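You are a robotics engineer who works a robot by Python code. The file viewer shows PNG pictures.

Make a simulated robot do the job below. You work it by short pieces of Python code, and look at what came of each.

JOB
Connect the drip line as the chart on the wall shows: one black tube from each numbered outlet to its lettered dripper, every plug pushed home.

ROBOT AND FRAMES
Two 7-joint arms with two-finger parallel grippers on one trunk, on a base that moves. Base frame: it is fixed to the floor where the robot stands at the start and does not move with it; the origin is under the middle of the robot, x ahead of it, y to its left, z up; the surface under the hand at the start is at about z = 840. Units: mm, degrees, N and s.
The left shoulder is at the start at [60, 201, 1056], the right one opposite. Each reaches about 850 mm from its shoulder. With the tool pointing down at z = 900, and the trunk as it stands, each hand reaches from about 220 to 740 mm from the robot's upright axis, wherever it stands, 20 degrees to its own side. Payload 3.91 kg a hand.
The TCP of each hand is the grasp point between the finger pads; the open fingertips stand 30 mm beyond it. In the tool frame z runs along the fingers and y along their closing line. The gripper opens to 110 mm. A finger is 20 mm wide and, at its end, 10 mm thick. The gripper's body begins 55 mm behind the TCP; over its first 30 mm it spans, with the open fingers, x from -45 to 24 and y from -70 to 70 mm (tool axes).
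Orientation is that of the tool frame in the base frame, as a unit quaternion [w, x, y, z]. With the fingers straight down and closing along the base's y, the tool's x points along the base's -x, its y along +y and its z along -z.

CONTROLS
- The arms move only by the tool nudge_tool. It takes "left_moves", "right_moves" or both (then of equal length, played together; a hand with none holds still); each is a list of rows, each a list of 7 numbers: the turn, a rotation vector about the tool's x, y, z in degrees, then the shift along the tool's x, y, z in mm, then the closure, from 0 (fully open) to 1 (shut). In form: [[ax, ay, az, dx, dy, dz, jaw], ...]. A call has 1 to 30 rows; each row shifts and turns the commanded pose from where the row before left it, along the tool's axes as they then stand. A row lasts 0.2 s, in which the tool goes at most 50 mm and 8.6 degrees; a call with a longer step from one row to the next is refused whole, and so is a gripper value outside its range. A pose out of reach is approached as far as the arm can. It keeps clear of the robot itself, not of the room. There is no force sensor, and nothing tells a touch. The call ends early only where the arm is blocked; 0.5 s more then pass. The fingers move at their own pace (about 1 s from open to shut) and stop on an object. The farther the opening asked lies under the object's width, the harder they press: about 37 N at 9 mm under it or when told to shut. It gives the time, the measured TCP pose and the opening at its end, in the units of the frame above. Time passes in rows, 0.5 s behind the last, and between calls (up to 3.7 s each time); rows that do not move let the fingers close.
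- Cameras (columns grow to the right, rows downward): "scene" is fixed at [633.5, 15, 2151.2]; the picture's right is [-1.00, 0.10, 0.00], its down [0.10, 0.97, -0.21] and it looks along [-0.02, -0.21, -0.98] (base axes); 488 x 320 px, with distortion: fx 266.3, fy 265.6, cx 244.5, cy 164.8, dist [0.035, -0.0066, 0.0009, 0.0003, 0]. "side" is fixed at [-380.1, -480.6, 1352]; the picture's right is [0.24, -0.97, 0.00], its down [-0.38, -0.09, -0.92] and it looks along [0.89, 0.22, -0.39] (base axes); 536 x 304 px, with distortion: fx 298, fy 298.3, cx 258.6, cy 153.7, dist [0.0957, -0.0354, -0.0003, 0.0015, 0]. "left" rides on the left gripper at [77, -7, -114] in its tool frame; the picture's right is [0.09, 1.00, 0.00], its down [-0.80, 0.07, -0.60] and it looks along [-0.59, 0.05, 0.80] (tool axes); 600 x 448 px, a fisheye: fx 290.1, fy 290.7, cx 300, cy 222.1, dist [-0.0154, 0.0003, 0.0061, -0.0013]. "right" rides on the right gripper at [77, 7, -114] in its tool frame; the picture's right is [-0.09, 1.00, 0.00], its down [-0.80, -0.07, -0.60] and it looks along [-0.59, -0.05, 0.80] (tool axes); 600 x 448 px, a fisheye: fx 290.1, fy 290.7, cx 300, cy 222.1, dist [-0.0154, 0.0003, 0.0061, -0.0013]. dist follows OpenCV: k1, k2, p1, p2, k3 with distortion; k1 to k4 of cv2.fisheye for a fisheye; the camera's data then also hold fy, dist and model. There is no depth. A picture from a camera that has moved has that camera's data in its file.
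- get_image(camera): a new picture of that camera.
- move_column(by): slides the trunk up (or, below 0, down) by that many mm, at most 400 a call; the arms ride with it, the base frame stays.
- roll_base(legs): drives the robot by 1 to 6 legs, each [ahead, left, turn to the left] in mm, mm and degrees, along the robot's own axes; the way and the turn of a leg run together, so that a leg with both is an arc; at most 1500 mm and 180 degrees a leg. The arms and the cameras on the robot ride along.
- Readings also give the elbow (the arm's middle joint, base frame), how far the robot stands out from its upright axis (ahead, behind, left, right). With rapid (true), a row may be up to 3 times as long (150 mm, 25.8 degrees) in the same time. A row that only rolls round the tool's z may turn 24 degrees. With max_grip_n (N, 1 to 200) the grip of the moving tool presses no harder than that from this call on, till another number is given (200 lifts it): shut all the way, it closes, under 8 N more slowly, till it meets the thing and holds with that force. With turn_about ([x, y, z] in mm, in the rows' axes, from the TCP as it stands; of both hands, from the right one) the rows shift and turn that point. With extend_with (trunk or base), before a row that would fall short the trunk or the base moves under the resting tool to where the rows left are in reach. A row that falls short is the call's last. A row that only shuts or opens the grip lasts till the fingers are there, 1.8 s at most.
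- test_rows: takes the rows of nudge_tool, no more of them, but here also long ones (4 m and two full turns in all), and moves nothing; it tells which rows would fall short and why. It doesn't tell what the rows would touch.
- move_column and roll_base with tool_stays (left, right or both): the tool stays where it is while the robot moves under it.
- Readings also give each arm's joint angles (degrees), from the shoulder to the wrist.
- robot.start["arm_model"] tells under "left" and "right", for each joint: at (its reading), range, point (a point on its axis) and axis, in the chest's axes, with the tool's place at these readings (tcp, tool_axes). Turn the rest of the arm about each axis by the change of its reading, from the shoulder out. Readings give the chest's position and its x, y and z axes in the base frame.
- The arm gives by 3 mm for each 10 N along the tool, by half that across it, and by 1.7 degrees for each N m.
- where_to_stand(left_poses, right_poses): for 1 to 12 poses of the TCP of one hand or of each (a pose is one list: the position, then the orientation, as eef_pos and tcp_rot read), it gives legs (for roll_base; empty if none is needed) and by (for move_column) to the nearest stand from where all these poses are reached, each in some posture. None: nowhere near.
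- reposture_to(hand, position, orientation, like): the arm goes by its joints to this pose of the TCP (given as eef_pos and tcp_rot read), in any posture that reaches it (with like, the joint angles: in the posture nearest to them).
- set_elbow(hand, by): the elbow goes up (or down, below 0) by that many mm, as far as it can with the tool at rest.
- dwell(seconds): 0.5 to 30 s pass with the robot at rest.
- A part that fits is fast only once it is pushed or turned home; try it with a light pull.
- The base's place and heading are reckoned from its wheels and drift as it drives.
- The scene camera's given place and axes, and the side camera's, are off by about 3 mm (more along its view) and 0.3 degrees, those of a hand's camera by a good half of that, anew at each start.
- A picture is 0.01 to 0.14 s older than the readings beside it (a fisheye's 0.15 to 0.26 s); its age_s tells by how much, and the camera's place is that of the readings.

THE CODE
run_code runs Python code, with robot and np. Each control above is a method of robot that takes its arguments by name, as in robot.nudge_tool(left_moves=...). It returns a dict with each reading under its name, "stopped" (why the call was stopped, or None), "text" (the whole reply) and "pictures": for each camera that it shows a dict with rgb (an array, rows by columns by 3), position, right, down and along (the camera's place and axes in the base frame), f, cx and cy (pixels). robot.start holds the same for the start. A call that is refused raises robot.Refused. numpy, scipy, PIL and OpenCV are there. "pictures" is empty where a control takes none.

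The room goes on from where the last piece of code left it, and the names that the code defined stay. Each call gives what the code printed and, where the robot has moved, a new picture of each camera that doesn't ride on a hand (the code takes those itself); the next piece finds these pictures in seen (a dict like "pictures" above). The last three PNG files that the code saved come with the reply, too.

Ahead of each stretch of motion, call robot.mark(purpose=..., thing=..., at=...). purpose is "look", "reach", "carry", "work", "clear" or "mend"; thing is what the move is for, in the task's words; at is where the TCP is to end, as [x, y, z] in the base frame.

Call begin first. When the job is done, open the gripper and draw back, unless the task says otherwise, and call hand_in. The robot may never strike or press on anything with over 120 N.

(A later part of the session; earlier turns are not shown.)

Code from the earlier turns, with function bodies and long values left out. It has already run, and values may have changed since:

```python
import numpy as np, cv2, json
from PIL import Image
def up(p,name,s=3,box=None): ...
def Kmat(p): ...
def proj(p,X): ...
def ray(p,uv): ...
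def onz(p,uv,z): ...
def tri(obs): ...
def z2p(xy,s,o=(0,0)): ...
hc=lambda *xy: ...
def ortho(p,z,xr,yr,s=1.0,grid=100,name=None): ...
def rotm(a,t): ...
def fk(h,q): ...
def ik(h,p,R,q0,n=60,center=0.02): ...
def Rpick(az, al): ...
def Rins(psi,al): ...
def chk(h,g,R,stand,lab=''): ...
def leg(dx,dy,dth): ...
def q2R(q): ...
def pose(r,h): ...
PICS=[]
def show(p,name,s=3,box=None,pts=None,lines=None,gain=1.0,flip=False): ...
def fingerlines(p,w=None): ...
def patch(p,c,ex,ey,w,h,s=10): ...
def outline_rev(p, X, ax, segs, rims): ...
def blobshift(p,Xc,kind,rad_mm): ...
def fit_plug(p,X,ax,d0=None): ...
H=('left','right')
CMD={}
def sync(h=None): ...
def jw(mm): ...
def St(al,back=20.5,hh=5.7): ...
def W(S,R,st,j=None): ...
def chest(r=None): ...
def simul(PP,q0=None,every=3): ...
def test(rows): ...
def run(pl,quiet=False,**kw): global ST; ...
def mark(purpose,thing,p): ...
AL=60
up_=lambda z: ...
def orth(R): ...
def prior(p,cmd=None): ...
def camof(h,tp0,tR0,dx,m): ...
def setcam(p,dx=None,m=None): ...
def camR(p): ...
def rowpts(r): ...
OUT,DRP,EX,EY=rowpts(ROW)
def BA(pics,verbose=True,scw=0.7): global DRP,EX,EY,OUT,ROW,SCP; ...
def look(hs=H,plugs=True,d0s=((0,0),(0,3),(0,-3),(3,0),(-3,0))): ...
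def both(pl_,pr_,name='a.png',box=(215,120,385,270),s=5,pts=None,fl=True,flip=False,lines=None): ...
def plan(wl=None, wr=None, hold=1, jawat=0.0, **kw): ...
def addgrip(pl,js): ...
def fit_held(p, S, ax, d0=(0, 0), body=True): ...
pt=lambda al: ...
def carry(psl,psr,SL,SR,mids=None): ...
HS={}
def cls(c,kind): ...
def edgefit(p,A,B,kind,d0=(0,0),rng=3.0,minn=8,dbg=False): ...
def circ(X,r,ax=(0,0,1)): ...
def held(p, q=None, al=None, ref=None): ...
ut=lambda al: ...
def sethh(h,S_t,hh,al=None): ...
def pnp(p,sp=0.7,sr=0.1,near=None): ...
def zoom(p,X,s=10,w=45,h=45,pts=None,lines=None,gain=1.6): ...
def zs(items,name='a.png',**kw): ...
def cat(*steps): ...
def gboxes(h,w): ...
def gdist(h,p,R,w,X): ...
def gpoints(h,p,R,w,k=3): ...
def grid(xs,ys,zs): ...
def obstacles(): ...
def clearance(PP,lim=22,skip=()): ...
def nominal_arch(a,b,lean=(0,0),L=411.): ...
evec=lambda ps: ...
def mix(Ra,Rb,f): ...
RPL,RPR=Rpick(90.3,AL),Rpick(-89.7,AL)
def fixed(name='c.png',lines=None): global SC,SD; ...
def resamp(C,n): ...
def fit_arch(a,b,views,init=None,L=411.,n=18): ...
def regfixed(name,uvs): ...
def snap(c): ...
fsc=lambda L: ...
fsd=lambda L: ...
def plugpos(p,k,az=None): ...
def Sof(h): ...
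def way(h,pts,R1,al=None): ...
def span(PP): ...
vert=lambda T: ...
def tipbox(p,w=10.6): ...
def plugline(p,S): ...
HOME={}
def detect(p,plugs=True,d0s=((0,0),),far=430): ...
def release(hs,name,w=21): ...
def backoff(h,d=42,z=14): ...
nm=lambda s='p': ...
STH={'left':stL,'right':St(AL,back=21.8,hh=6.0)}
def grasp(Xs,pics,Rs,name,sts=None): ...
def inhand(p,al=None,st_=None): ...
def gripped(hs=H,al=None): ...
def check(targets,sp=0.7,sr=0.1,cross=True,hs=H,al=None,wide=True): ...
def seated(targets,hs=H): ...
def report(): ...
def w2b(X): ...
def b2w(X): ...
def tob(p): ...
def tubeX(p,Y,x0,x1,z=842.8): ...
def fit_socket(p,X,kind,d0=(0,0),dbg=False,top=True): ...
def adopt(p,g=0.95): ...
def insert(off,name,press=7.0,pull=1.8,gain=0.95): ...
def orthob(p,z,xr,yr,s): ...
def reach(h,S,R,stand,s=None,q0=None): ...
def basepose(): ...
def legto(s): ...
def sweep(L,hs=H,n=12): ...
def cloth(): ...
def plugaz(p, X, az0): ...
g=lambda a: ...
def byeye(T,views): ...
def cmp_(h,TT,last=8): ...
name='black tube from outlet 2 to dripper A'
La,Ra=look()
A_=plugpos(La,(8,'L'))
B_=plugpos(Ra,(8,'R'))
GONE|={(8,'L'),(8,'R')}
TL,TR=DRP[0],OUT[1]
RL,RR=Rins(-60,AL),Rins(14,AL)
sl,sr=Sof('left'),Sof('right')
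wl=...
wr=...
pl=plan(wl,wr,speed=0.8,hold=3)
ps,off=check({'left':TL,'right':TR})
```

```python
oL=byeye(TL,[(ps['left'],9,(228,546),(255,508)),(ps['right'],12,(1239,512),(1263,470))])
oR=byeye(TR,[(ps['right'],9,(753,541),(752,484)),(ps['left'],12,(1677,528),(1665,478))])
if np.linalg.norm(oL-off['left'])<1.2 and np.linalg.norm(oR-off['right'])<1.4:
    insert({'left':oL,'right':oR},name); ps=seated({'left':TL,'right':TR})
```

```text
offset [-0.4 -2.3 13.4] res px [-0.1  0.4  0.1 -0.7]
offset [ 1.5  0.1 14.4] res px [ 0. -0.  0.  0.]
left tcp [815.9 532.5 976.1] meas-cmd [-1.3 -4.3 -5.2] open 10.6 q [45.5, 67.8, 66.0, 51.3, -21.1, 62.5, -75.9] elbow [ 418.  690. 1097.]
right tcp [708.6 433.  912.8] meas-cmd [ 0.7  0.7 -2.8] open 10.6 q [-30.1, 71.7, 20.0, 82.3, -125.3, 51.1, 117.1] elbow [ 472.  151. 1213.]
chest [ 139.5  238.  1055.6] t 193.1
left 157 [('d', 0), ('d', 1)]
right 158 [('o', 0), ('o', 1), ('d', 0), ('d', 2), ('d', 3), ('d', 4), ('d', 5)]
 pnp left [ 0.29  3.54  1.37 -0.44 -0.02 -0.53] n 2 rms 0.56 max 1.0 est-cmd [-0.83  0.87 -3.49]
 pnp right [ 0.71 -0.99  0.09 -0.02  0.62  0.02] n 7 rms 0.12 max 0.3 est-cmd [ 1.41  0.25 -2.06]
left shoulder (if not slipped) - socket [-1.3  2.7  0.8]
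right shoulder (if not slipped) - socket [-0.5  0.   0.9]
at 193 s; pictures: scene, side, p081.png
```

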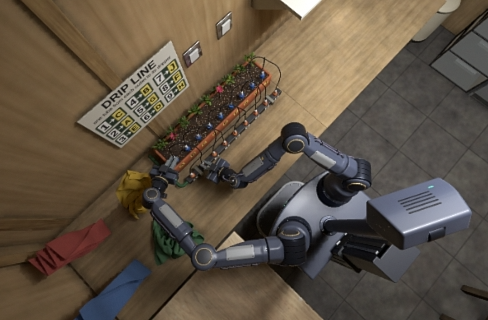

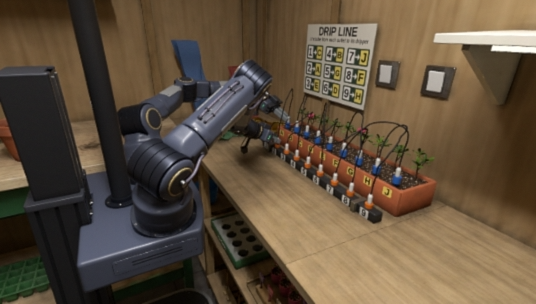

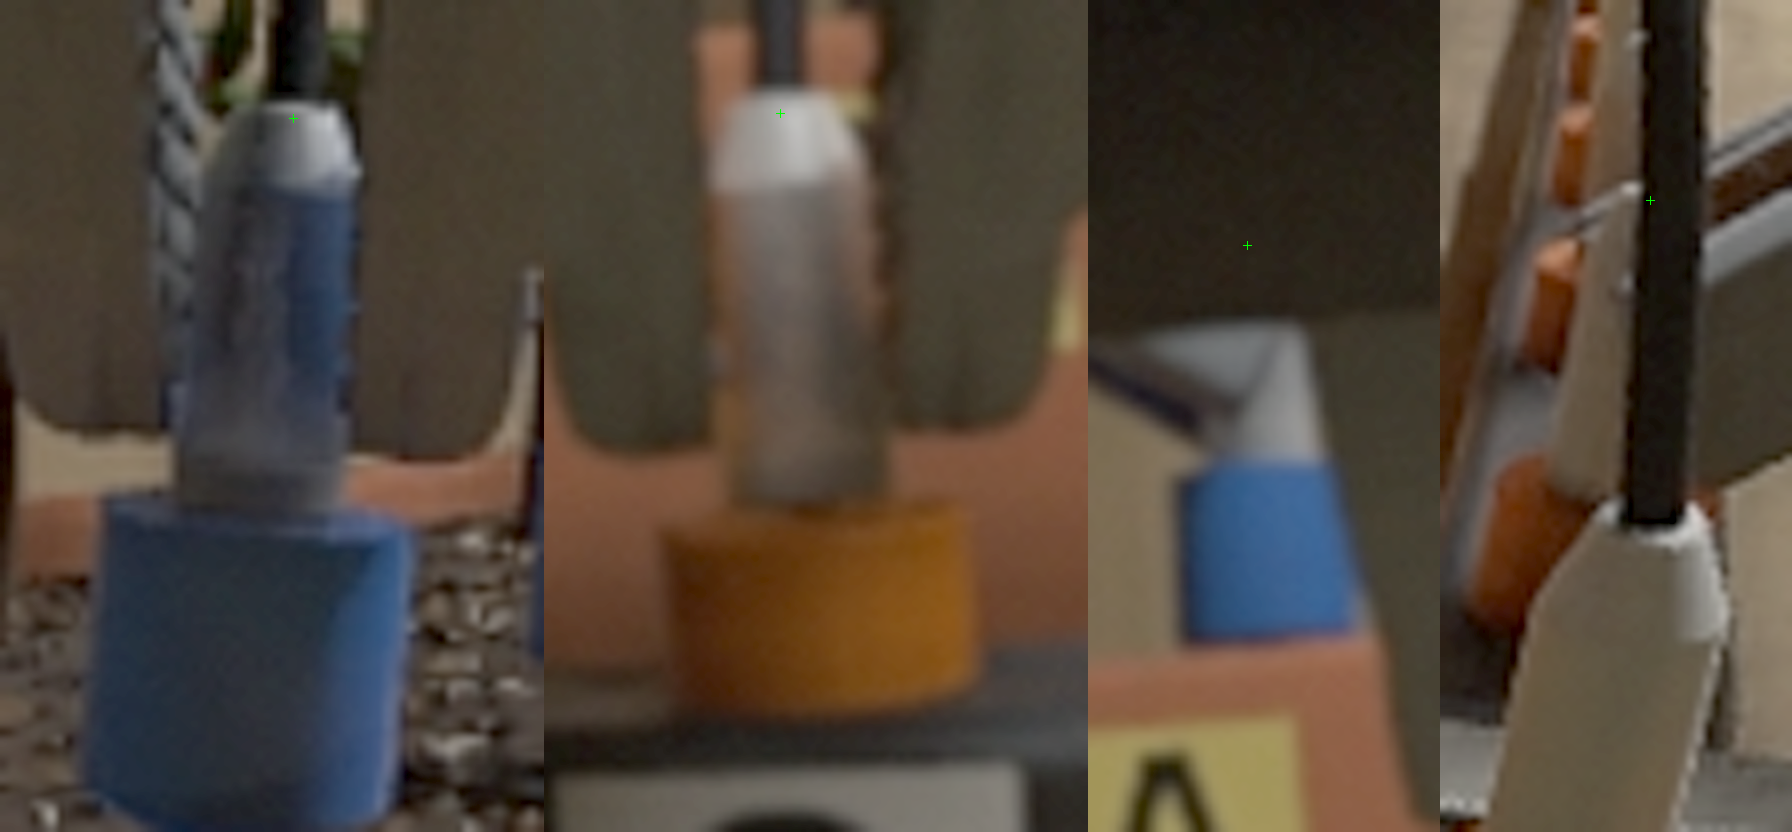

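```python
for p in (ps['left'],):
    pnp(p,0.5,0.1)
cmp_('right',OUT); cmp_('left',DRP)
```

```text
pnp left [ 0.96  1.27  1.25 -0.1  -0.02 -0.06] n 2 rms 1.12 max 1.9 est-cmd [-0.16 -1.39 -3.61]
15 9 [ 0.3  1.  -1.3]
17 9 [-0.7  0.3 -2.7]
19 9 [-0.7  0.3 -2.1]
55 5 [-0.1  0.4 -0.2]
67 8 [-0.8 -0.  -0.8]
85 3 [-0.6  0.3  0.4]
97 6 [-1.1  0.2  1.7]
128 1 [-1.   0.1 -0. ]
143 4 [-1.1  0.2 -0.6]
158 2 [-0.9  0.4  1.2]
14 8 [-0.1 -0.3  1.2]
16 8 [-0.4  0.8 -0.7]
18 8 [ 0.2 -0.  -0.5]
48 7 [ 0.1 -0.1  1. ]
66 6 [-0.3 -0.1  0.5]
78 5 [-1.1 -0.7  0.4]
96 4 [-0.1 -1.7 -0.4]
120 3 [-0.3  0.4 -1.9]
142 2 [-0.2  1.1  1.3]
157 1 [-0.1  0.4  2.3]
at 193 s; pictures: p082.png, p083.png
```

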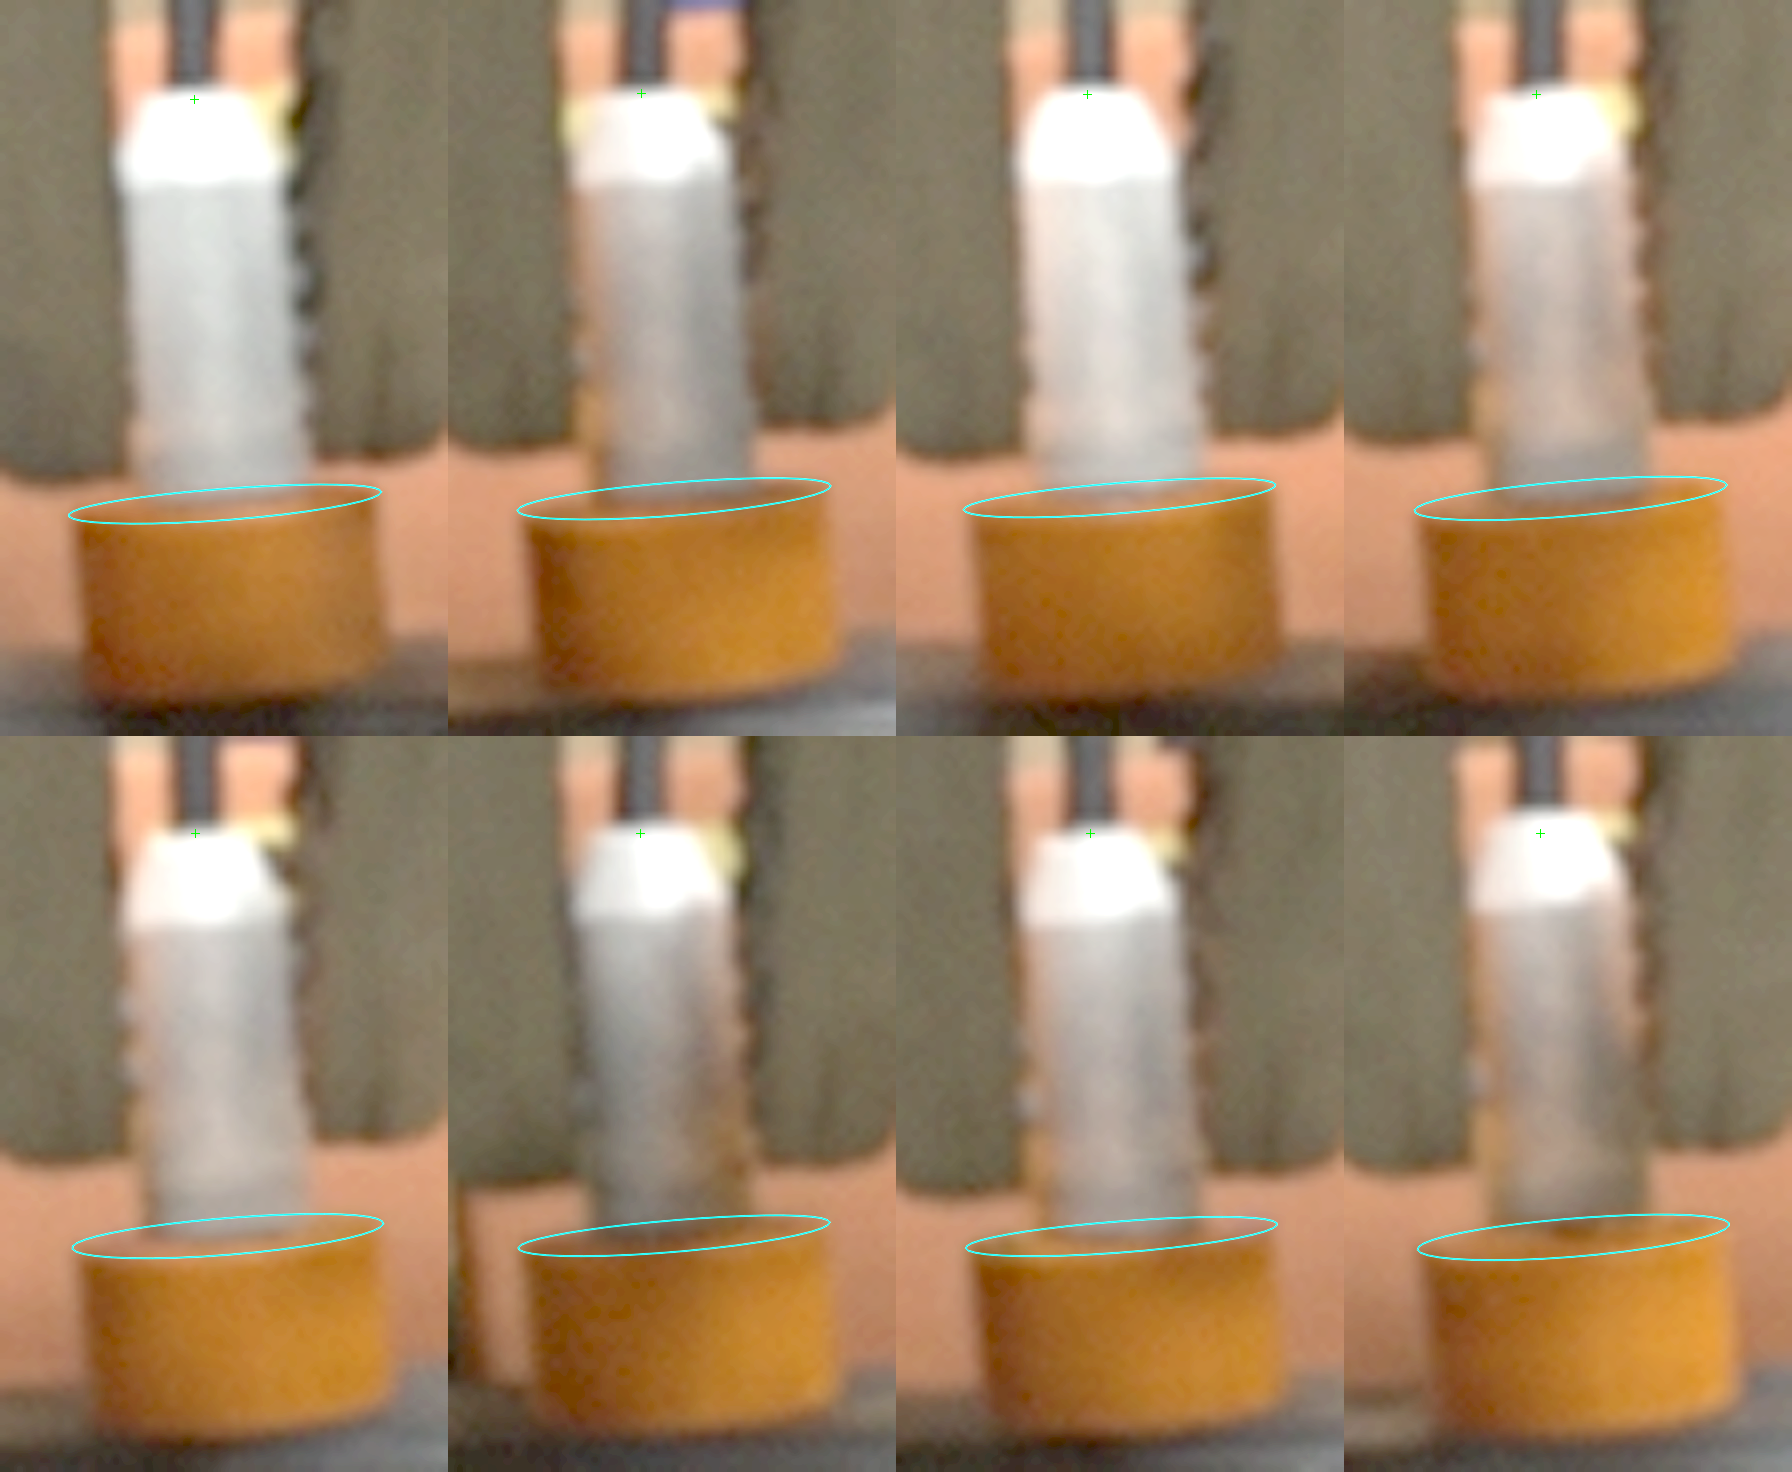

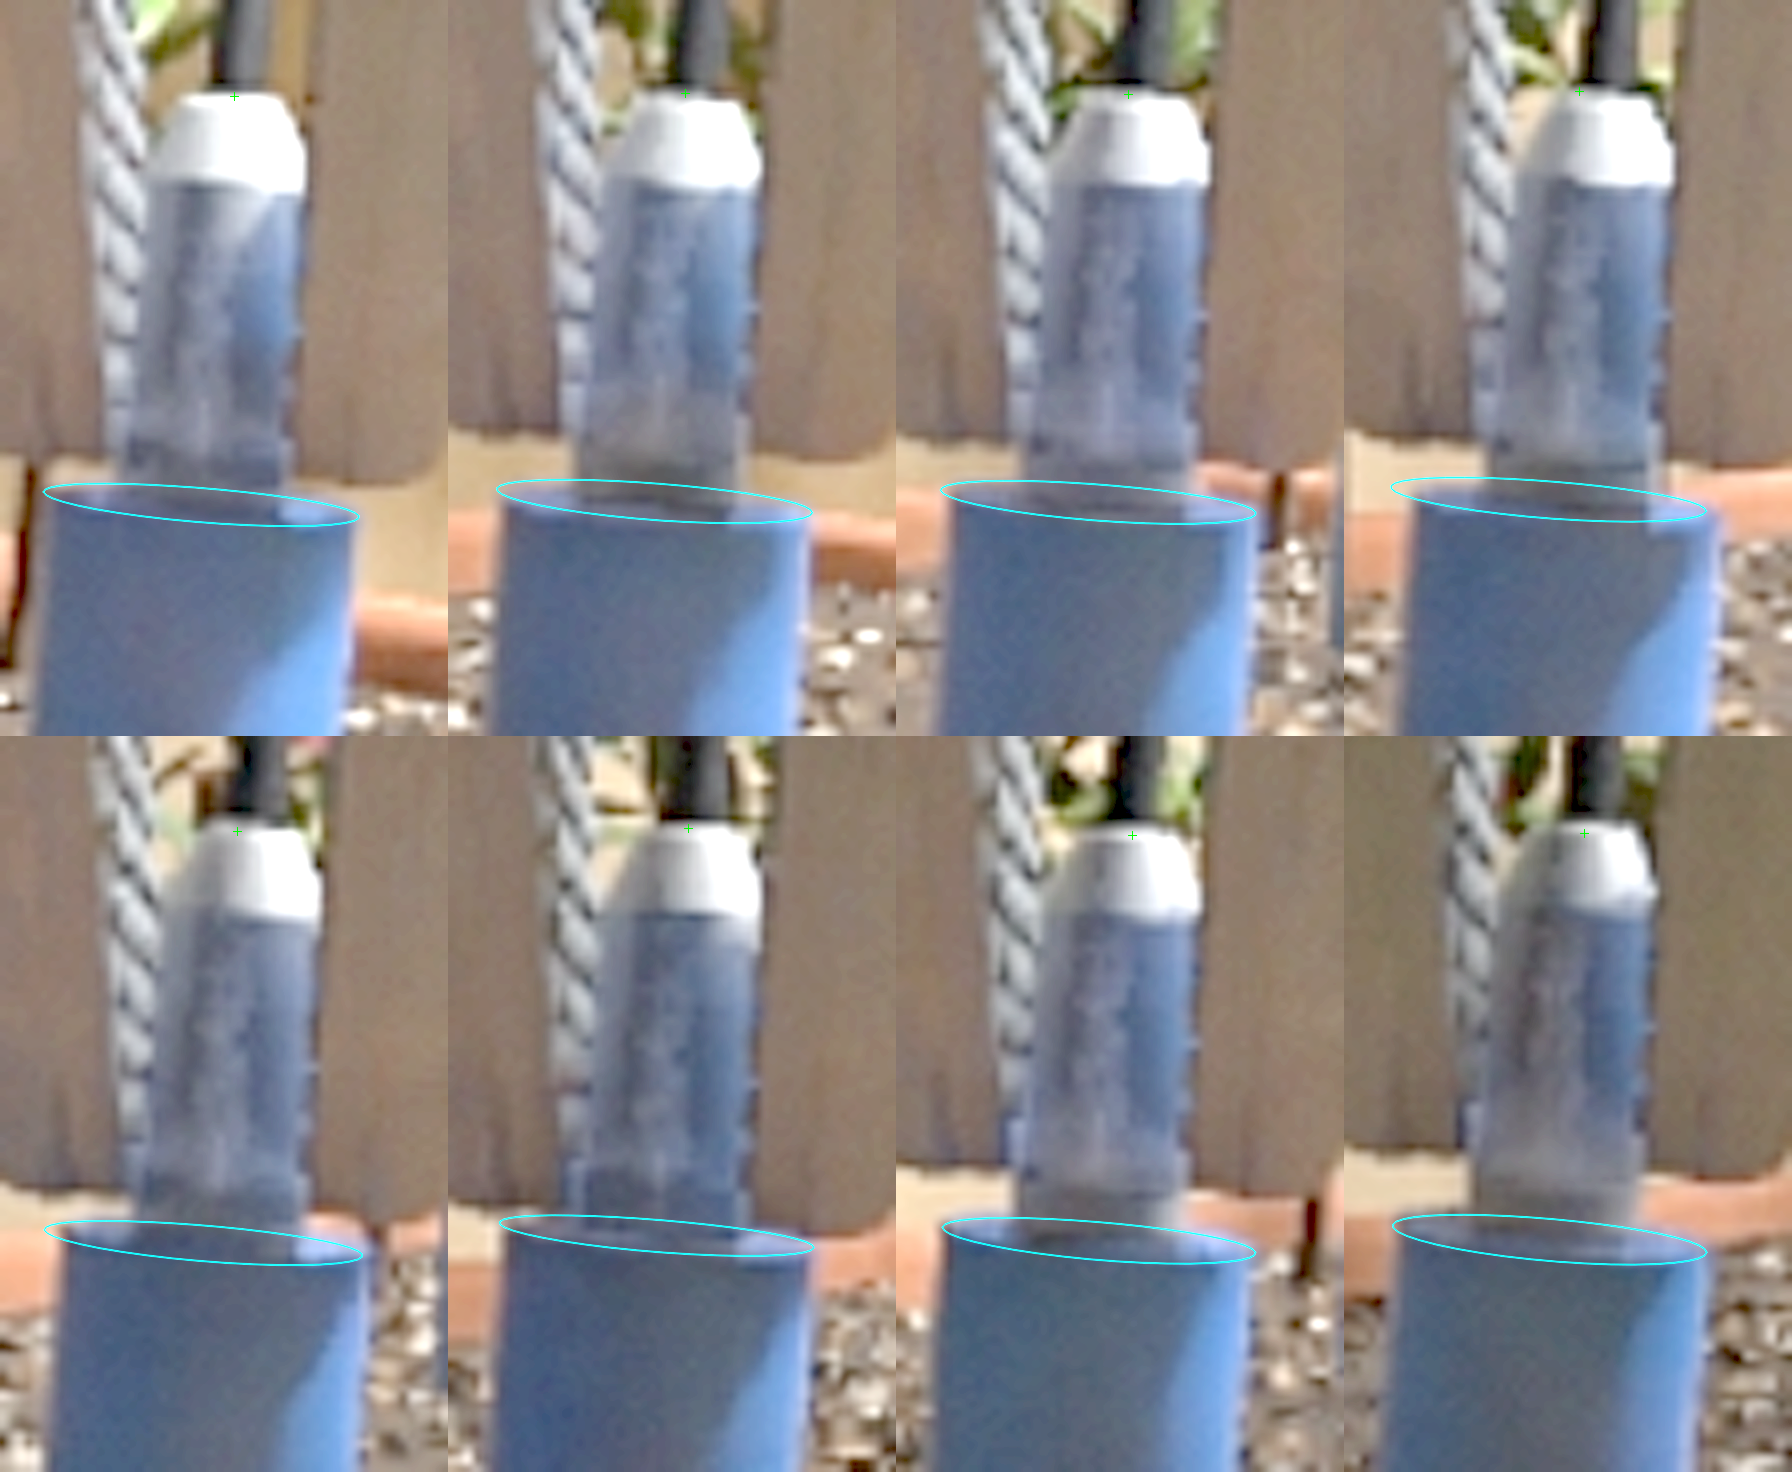

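```python
for p in PICS:
    if p['cam'] in H and 'cmd' in p:
        h=p['cam']; S=p['tp']+p['tR']@STH[h]; TT=DRP if h=='left' else OUT
        for nm_,TT in(('D',DRP),('O',OUT)):
            d=np.linalg.norm(S-TT,axis=1); i=int(np.argmin(d))
            if d[i]<24:
                Sc=p['cmd'][0]+p['cmd'][1]@STH[h]
                print(p['id'],h,nm_,i+1,'open %.1f'%p['open'],'S-T',S-TT[i],'cmdS-T z %.1f'%(Sc-TT[i])[2],'est-cmd z %.1f'%(S-Sc)[2],'pnp dz %.1f'%p.get('dx',np.zeros(6))[2])
```

```text
12 left D 8 open 10.5 S-T [-0.2 -0.1 14. ] cmdS-T z 13.3 est-cmd z 0.7 pnp dz 0.9
13 right O 9 open 10.6 S-T [-0.4  1.  11.7] cmdS-T z 11.7 est-cmd z 0.0 pnp dz -0.1
14 left D 8 open 10.5 S-T [-0.1 -0.3  1.2] cmdS-T z -3.2 est-cmd z 4.5 pnp dz 1.4
15 right O 9 open 10.6 S-T [ 0.3  1.  -1.3] cmdS-T z -4.8 est-cmd z 3.4 pnp dz 0.0
16 left D 8 open 10.5 S-T [-0.4  0.8 -0.7] cmdS-T z -6.7 est-cmd z 6.0 pnp dz 0.4
17 right O 9 open 10.6 S-T [-0.7  0.3 -2.7] cmdS-T z -7.8 est-cmd z 5.0 pnp dz 0.8
18 left D 8 open 10.5 S-T [ 0.2 -0.  -0.5] cmdS-T z 1.1 est-cmd z -1.6 pnp dz 0.7
19 right O 9 open 10.6 S-T [-0.7  0.3 -2.1] cmdS-T z -0.5 est-cmd z -1.6 pnp dz 1.4
32 left O 7 open 10.7 S-T [ 0.   1.4 16.1] cmdS-T z 16.0 est-cmd z 0.0 pnp dz 0.4
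33 right D 9 open 10.5 S-T [-0.5 -2.3 15.1] cmdS-T z 13.6 est-cmd z 1.5 pnp dz 0.5
36 left O 7 open 10.7 S-T [0.2 0.2 0.4] cmdS-T z 1.8 est-cmd z -1.4 pnp dz 0.1
37 right D 9 open 10.5 S-T [-1.5 -0.9 -3.1] cmdS-T z -2.6 est-cmd z -0.5 pnp dz -0.6
44 left D 7 open 10.5 S-T [ 1.7  0.3 17.1] cmdS-T z 16.9 est-cmd z 0.1 pnp dz 0.6
48 left D 7 open 10.5 S-T [ 0.1 -0.1  1. ] cmdS-T z 3.0 est-cmd z -2.1 pnp dz 0.0
51 right O 5 open 10.8 S-T [ 1.6  0.3 16.7] cmdS-T z 16.0 est-cmd z 0.7 pnp dz 0.4
55 right O 5 open 10.8 S-T [-0.1  0.4 -0.2] cmdS-T z 1.2 est-cmd z -1.4 pnp dz 0.0
62 left D 6 open 10.7 S-T [ 1.1 -2.4 16.6] cmdS-T z 16.4 est-cmd z 0.1 pnp dz 0.3
63 right O 8 open 10.6 S-T [-1.9 -0.8 15.2] cmdS-T z 15.1 est-cmd z 0.1 pnp dz 0.4
66 left D 6 open 10.7 S-T [-0.3 -0.1  0.5] cmdS-T z 2.4 est-cmd z -2.0 pnp dz 0.2
67 right O 8 open 10.6 S-T [-0.8 -0.  -0.8] cmdS-T z 0.6 est-cmd z -1.3 pnp dz -0.5
74 left D 5 open 10.4 S-T [-0.1  0.5 15.9] cmdS-T z 16.5 est-cmd z -0.6 pnp dz 0.0
78 left D 5 open 10.4 S-T [-1.1 -0.7  0.4] cmdS-T z 3.2 est-cmd z -2.8 pnp dz 0.0
81 right O 3 open 10.6 S-T [ 0.2  2.  16.9] cmdS-T z 16.5 est-cmd z 0.4 pnp dz 0.0
85 right O 3 open 10.6 S-T [-0.6  0.3  0.4] cmdS-T z 2.0 est-cmd z -1.6 pnp dz 0.8
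92 left D 4 open 10.4 S-T [ 2.1  3.8 13.4] cmdS-T z 15.1 est-cmd z -1.7 pnp dz -0.3
93 right O 6 open 10.6 S-T [ 2.8 -1.7 20.3] cmdS-T z 18.0 est-cmd z 2.4 pnp dz 1.2
96 left D 4 open 10.4 S-T [-0.1 -1.7 -0.4] cmdS-T z 2.7 est-cmd z -3.1 pnp dz 0.8
97 right O 6 open 10.6 S-T [-1.1  0.2  1.7] cmdS-T z 1.1 est-cmd z 0.7 pnp dz 0.8
116 left D 3 open 10.7 S-T [ 0.6  0.3 13.8] cmdS-T z 13.7 est-cmd z 0.1 pnp dz 0.1
120 left D 3 open 10.7 S-T [-0.3  0.4 -1.9] cmdS-T z -0.2 est-cmd z -1.7 pnp dz 0.3
122 left D 3 open 18.6 S-T [ 1.  -0.1 -0.6] cmdS-T z -1.6 est-cmd z 1.0 pnp dz 0.1
124 right O 1 open 10.9 S-T [ 0.4 -1.2 18.2] cmdS-T z 15.8 est-cmd z 2.4 pnp dz 0.7
128 right O 1 open 10.9 S-T [-1.   0.1 -0. ] cmdS-T z -0.8 est-cmd z 0.7 pnp dz 0.2
129 right O 1 open 20.7 S-T [-0.8  0.2  0.9] cmdS-T z -2.2 est-cmd z 3.0 pnp dz 0.6
138 left D 2 open 10.4 S-T [ 0.3 -0.6 17.6] cmdS-T z 16.8 est-cmd z 0.8 pnp dz 0.8
139 right O 4 open 10.8 S-T [ 0.6 -0.3 17.3] cmdS-T z 15.8 est-cmd z 1.5 pnp dz -0.1
142 left D 2 open 10.4 S-T [-0.2  1.1  1.3] cmdS-T z 2.4 est-cmd z -1.1 pnp dz 1.1
143 right O 4 open 10.8 S-T [-1.1  0.2 -0.6] cmdS-T z 0.1 est-cmd z -0.7 pnp dz 0.9
144 left D 2 open 20.7 S-T [-0.3  1.8  2.7] cmdS-T z 1.0 est-cmd z 1.7 pnp dz 1.4
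145 right O 4 open 20.7 S-T [-0.1 -0.5 -1.2] cmdS-T z -1.3 est-cmd z 0.1 pnp dz 0.5
153 left D 1 open 10.6 S-T [ 0.4 -2.5 15.3] cmdS-T z 17.8 est-cmd z -2.5 pnp dz 0.4
154 right O 2 open 10.6 S-T [ 0.5  0.4 14.8] cmdS-T z 16.3 est-cmd z -1.5 pnp dz -0.4
157 left D 1 open 10.6 S-T [-0.1  0.4  2.3] cmdS-T z 6.1 est-cmd z -3.8 pnp dz 1.3
158 right O 2 open 10.6 S-T [-0.9  0.4  1.2] cmdS-T z 3.7 est-cmd z -2.5 pnp dz 0.1
at 193 s; pictures: none, as the robot has not moved
```

```python
mark('work',name,HOME['right'])
R=CMD['right'][1]
run(plan(None,[(HOME['right']-up_(8.5),R,None)],speed=0.11,hold=2))
ps=seated({'right':TR}); cmp_('right',OUT,4)
```

```text
left tcp [815.9 532.5 976.2] meas-cmd [-1.4 -4.3 -5.1] open 10.6 q [45.4, 67.9, 66.0, 51.1, -21.1, 62.4, -76.0] elbow [ 413.  690. 1098.]
right tcp [707.5 432.2 911.9] meas-cmd [-0.4 -0.1  6.6] open 10.6 q [-30.1, 72.3, 19.7, 82.5, -127.3, 51.7, 118.8] elbow [ 477.  149. 1208.]
chest [ 139.4  236.1 1056.2] t 194.3
left 159 [('d', 0)]
right 160 [('o', 0), ('o', 1), ('o', 3), ('d', 0), ('d', 3), ('d', 4), ('d', 5)]
 pnp left [ 2.19  0.78  0.47  0.01 -0.03  0.02] n 1 rms 0.04 max 0.0 est-cmd [ 0.72 -2.52 -3.88]
 pnp right [ 1.26 -0.13  0.81 -0.04  0.66  0.01] n 7 rms 0.15 max 0.4 est-cmd [ 0.73 -0.1   7.16]
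right shoulder (if not slipped) - socket [-0.7 -0.1  0.3]
15 9 [ 0.3  1.  -1.3]
17 9 [-0.7  0.3 -2.7]
19 9 [-0.7  0.3 -2.1]
55 5 [-0.1  0.4 -0.2]
67 8 [-0.8 -0.  -0.8]
85 3 [-0.6  0.3  0.4]
97 6 [-1.1  0.2  1.7]
128 1 [-1.   0.1 -0. ]
143 4 [-1.1  0.2 -0.6]
158 2 [-0.9  0.4  1.2]
160 2 [-1.1  0.2  0.6]
at 194 s; pictures: scene, side, p084.png, p085.png
```

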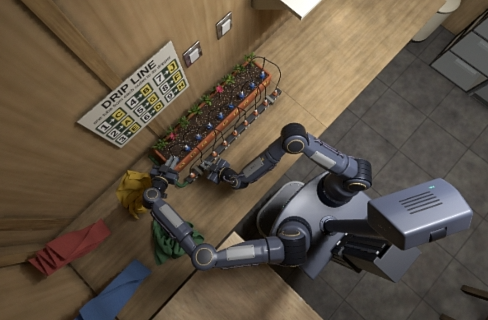

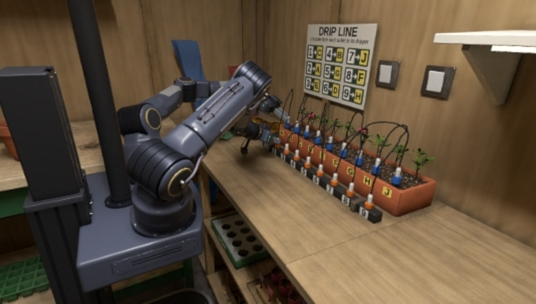

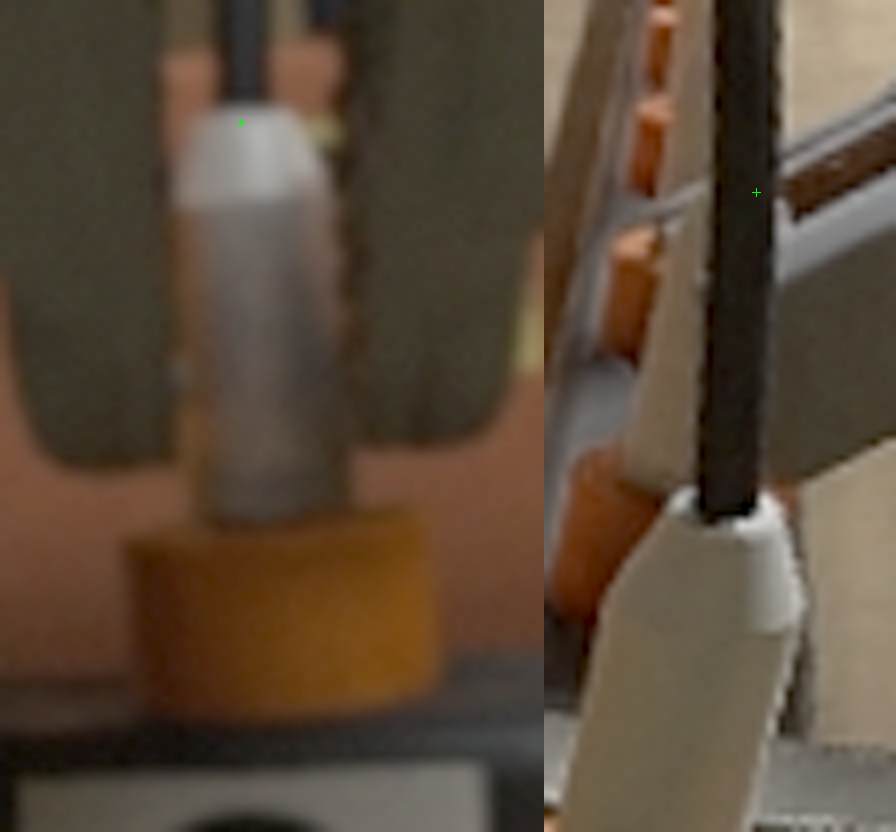

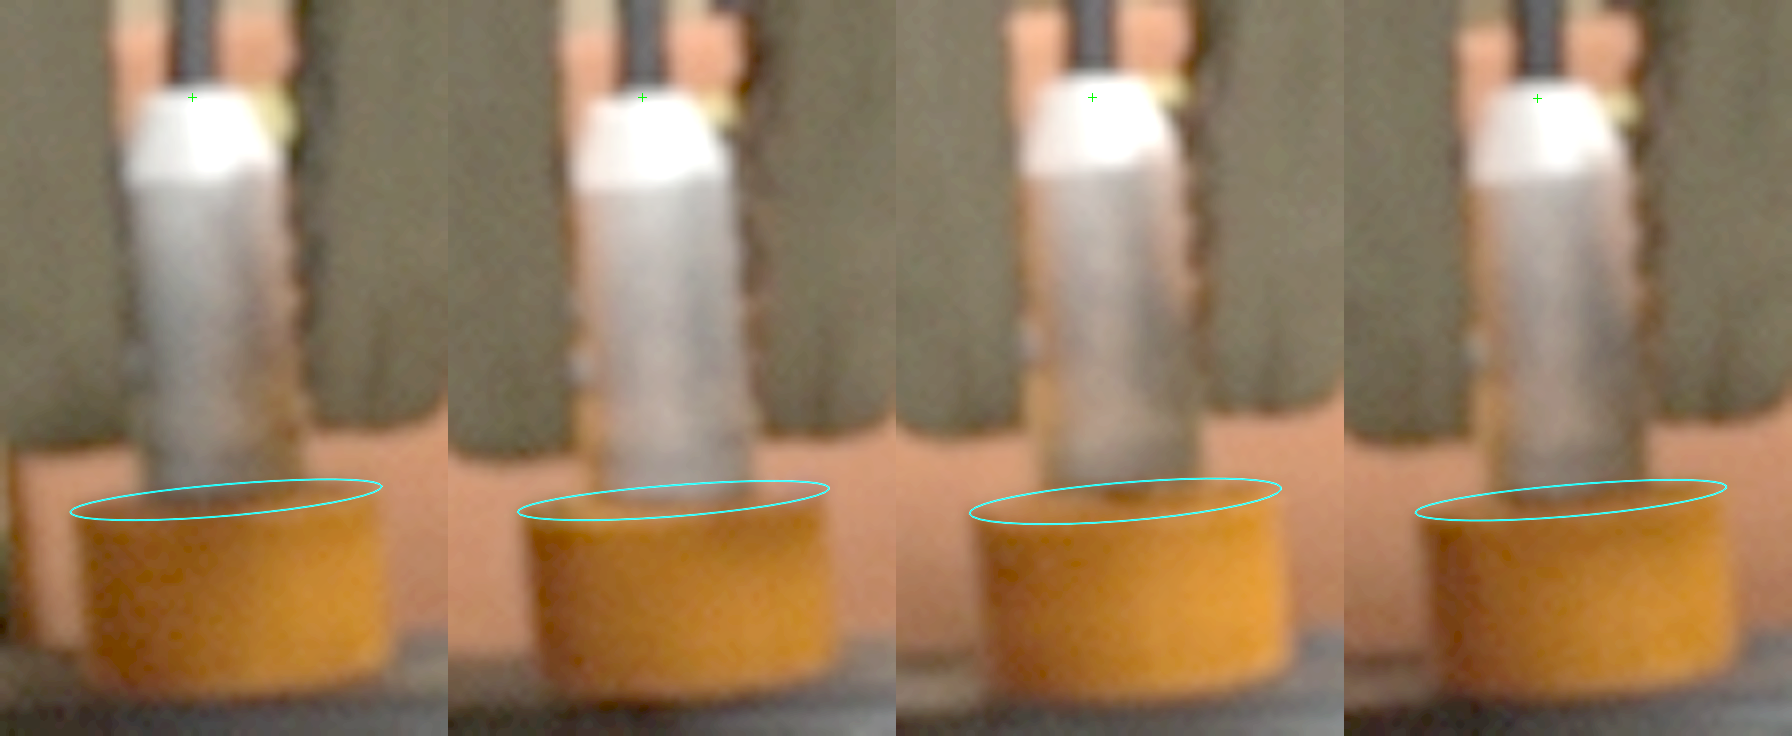

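```python
mark('work',name,HOME['right']+up_(3.6))
run(plan(None,[(HOME['right']+up_(3.6),R,None)],speed=0.13,hold=1))
ps=seated({'right':TR}); cmp_('right',OUT,4)
```

```text
left tcp [815.7 532.5 976.1] meas-cmd [-1.5 -4.3 -5.2] open 10.5 q [45.7, 67.8, 66.1, 51.5, -21.1, 62.2, -76.0] elbow [ 413.  692. 1102.]
right tcp [709.3 432.  914.1] meas-cmd [ 1.4 -0.3 -3.3] open 10.6 q [-30.1, 71.5, 20.0, 82.3, -125.1, 50.9, 116.8] elbow [ 477.  148. 1214.]
chest [ 139.5  237.9 1056.3] t 195.6
left 161 [('d', 0)]
right 162 [('o', 0), ('o', 1), ('d', 0), ('d', 3), ('d', 4), ('d', 5)]
 pnp left [ 2.04  0.7   0.77  0.   -0.03  0.02] n 1 rms 0.04 max 0.0 est-cmd [ 0.54 -2.35 -3.76]
 pnp right [ 0.93  0.15  0.33 -0.03  0.49 -0.  ] n 6 rms 0.14 max 0.3 est-cmd [ 1.4   0.15 -2.78]
right shoulder (if not slipped) - socket [-0.5 -0.   2. ]
15 9 [ 0.3  1.  -1.3]
17 9 [-0.7  0.3 -2.7]
19 9 [-0.7  0.3 -2.1]
55 5 [-0.1  0.4 -0.2]
67 8 [-0.8 -0.  -0.8]
85 3 [-0.6  0.3  0.4]
97 6 [-1.1  0.2  1.7]
128 1 [-1.   0.1 -0. ]
143 4 [-1.1  0.2 -0.6]
158 2 [-0.9  0.4  1.2]
160 2 [-1.1  0.2  0.6]
162 2 [-0.9  0.3  2.3]
at 196 s; pictures: scene, side, p086.png, p087.png
```

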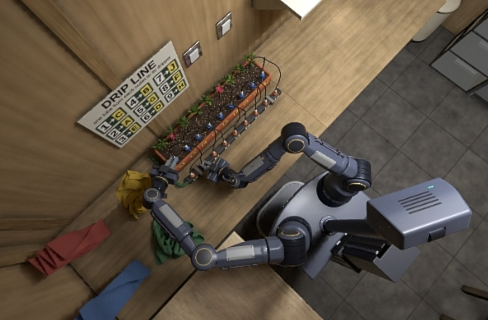

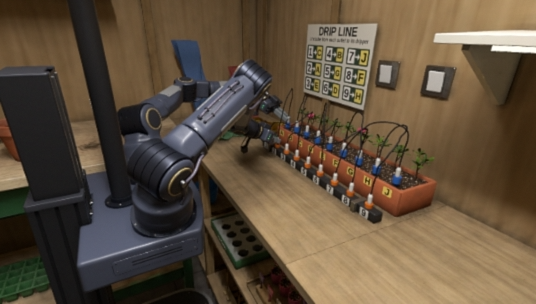

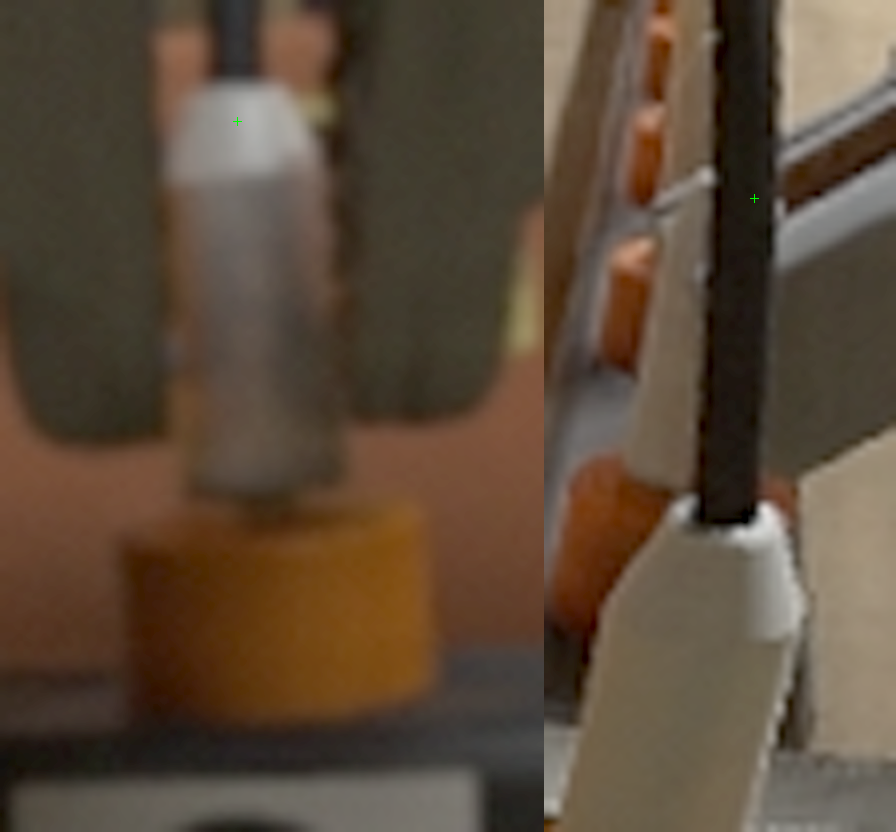

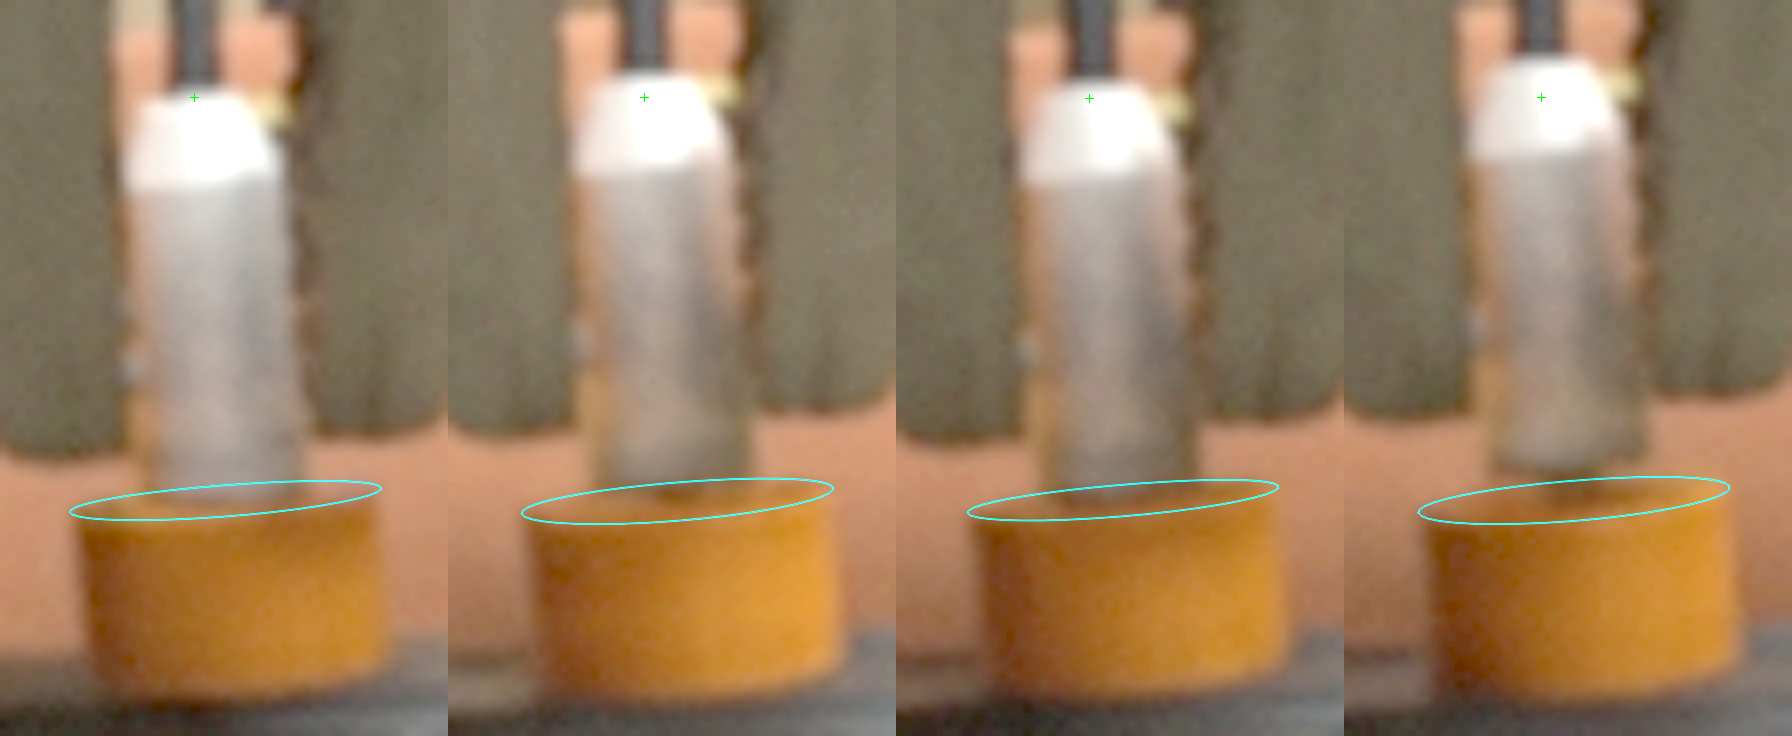

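```python
mark('mend',name,HOME['right']+up_(17.5))
run(plan(None,[(HOME['right']+up_(17.5),R,None)],speed=0.25,hold=2))
ps,off=check({'right':TR},wide=False)
q=ps['left']; p=ps['right']; S=p['tp']+p['tR']@HS['right']
Image.fromarray(np.hstack([zoom(p,TR+up_(20),s=8,w=34,h=60,lines=[np.array([TR+up_(z) for z in np.linspace(0,50,8)])]),zoom(q,TR+up_(20),s=10,w=30,h=48,lines=[np.array([TR+up_(z) for z in np.linspace(0,50,8)])])])).save(nm())
```

```text
left tcp [815.8 532.4 976.2] meas-cmd [-1.4 -4.4 -5.1] open 10.5 q [45.6, 67.8, 66.1, 51.5, -21.1, 62.1, -76.0] elbow [ 413.  692. 1102.]
right tcp [709.2 432.4 930.1] meas-cmd [ 1.3  0.2 -1.2] open 10.6 q [-30.4, 69.7, 20.4, 82.8, -124.0, 51.0, 115.6] elbow [ 469.  147. 1219.]
chest [ 139.1  237.5 1056.4] t 196.6
left 163 [('d', 0)]
right 164 [('o', 0), ('o', 1), ('o', 2), ('o', 3), ('d', 0), ('d', 2), ('d', 3), ('d', 4), ('d', 5)]
 pnp left [ 2.11  0.55  0.69  0.   -0.01  0.01] n 1 rms 0.06 max 0.1 est-cmd [ 0.64 -2.55 -3.8 ]
 pnp right [ 0.17 -0.47  0.49  0.03 -0.02 -0.12] n 9 rms 0.36 max 0.9 est-cmd [ 0.91 -0.23  0.2 ]
   right in tool [11.9 -0.4 36.1] was [11.9 -0.4 36.1]
right shoulder - socket [-0.5 -0.4 19.4]
at 197 s; pictures: scene, side, p088.png, p089.png
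```

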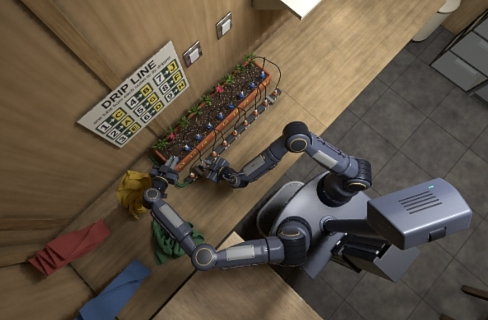

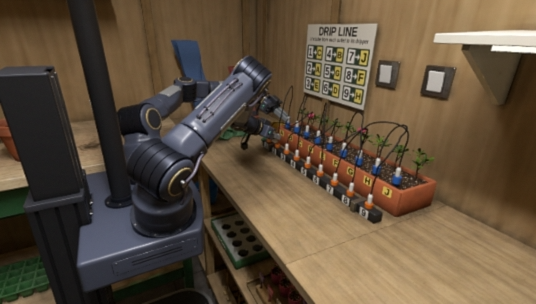

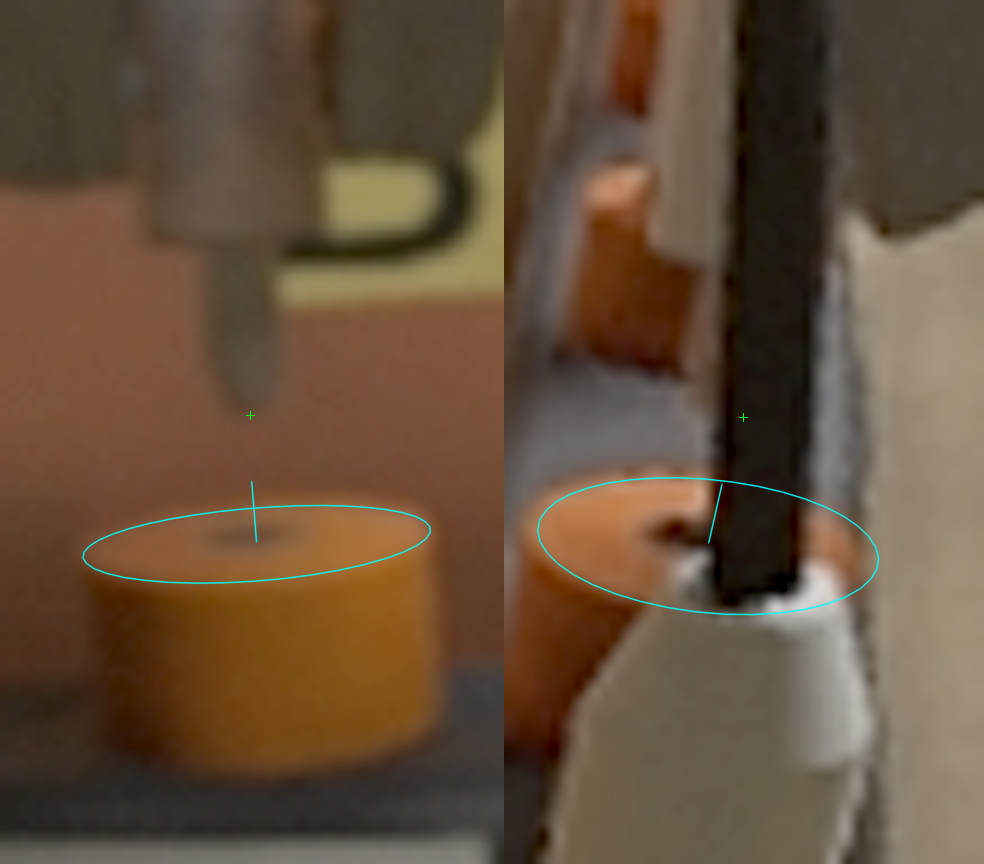

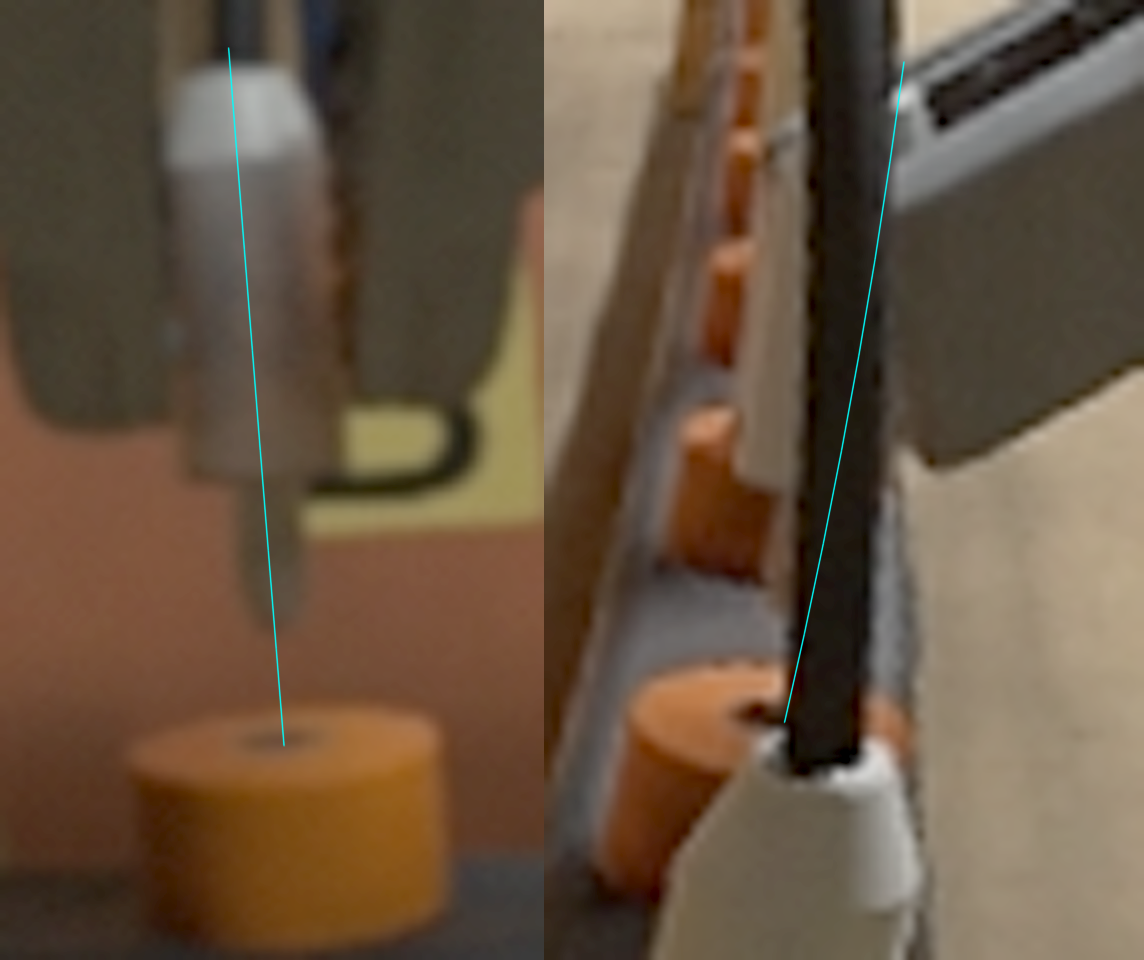

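```python
oR=byeye(TR,[(ps['right'],9,(256,538),(249,414)),(ps['left'],12,(691,532),(708,412))])
if np.linalg.norm(oR[:2])<1.3:
    insert({'right':oR},name,press=7.5,pull=2.6); ps=seated({'right':TR}); cmp_('right',OUT,4)
```

```text
offset [ 0.6 -0.1 19. ] res px [ 0. -0.  0.  0.]
left tcp [815.9 532.4 976.2] meas-cmd [-1.3 -4.4 -5.1] open 10.6 q [45.6, 67.8, 66.1, 51.4, -21.0, 62.2, -76.0] elbow [ 415.  692. 1100.]
right tcp [708.8 432.5 911.8] meas-cmd [ 1.5  0.2 -3.1] open 10.6 q [-30.2, 71.9, 19.8, 82.3, -125.6, 51.0, 117.3] elbow [ 476.  150. 1212.]
chest [ 139.4  237.7 1056.1] t 199.5
left 165 [('d', 0)]
right 166 [('o', 0), ('o', 1), ('d', 0), ('d', 2), ('d', 3), ('d', 4), ('d', 5)]
 pnp left [ 1.93  0.69  0.75  0.   -0.03  0.02] n 1 rms 0.04 max 0.0 est-cmd [ 0.62 -2.38 -3.71]
 pnp right [ 0.64 -0.79  0.43  0.01  0.35 -0.06] n 7 rms 0.13 max 0.4 est-cmd [ 1.72  0.08 -2.63]
right shoulder (if not slipped) - socket [-0.6 -0.1 -0.2]
15 9 [ 0.3  1.  -1.3]
17 9 [-0.7  0.3 -2.7]
19 9 [-0.7  0.3 -2.1]
55 5 [-0.1  0.4 -0.2]
67 8 [-0.8 -0.  -0.8]
85 3 [-0.6  0.3  0.4]
97 6 [-1.1  0.2  1.7]
128 1 [-1.   0.1 -0. ]
143 4 [-1.1  0.2 -0.6]
158 2 [-0.9  0.4  1.2]
160 2 [-1.1  0.2  0.6]
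162 2 [-0.9  0.3  2.3]
166 2 [-1.   0.3  0.1]
at 200 s; pictures: scene, side, p090.png, p091.png
```

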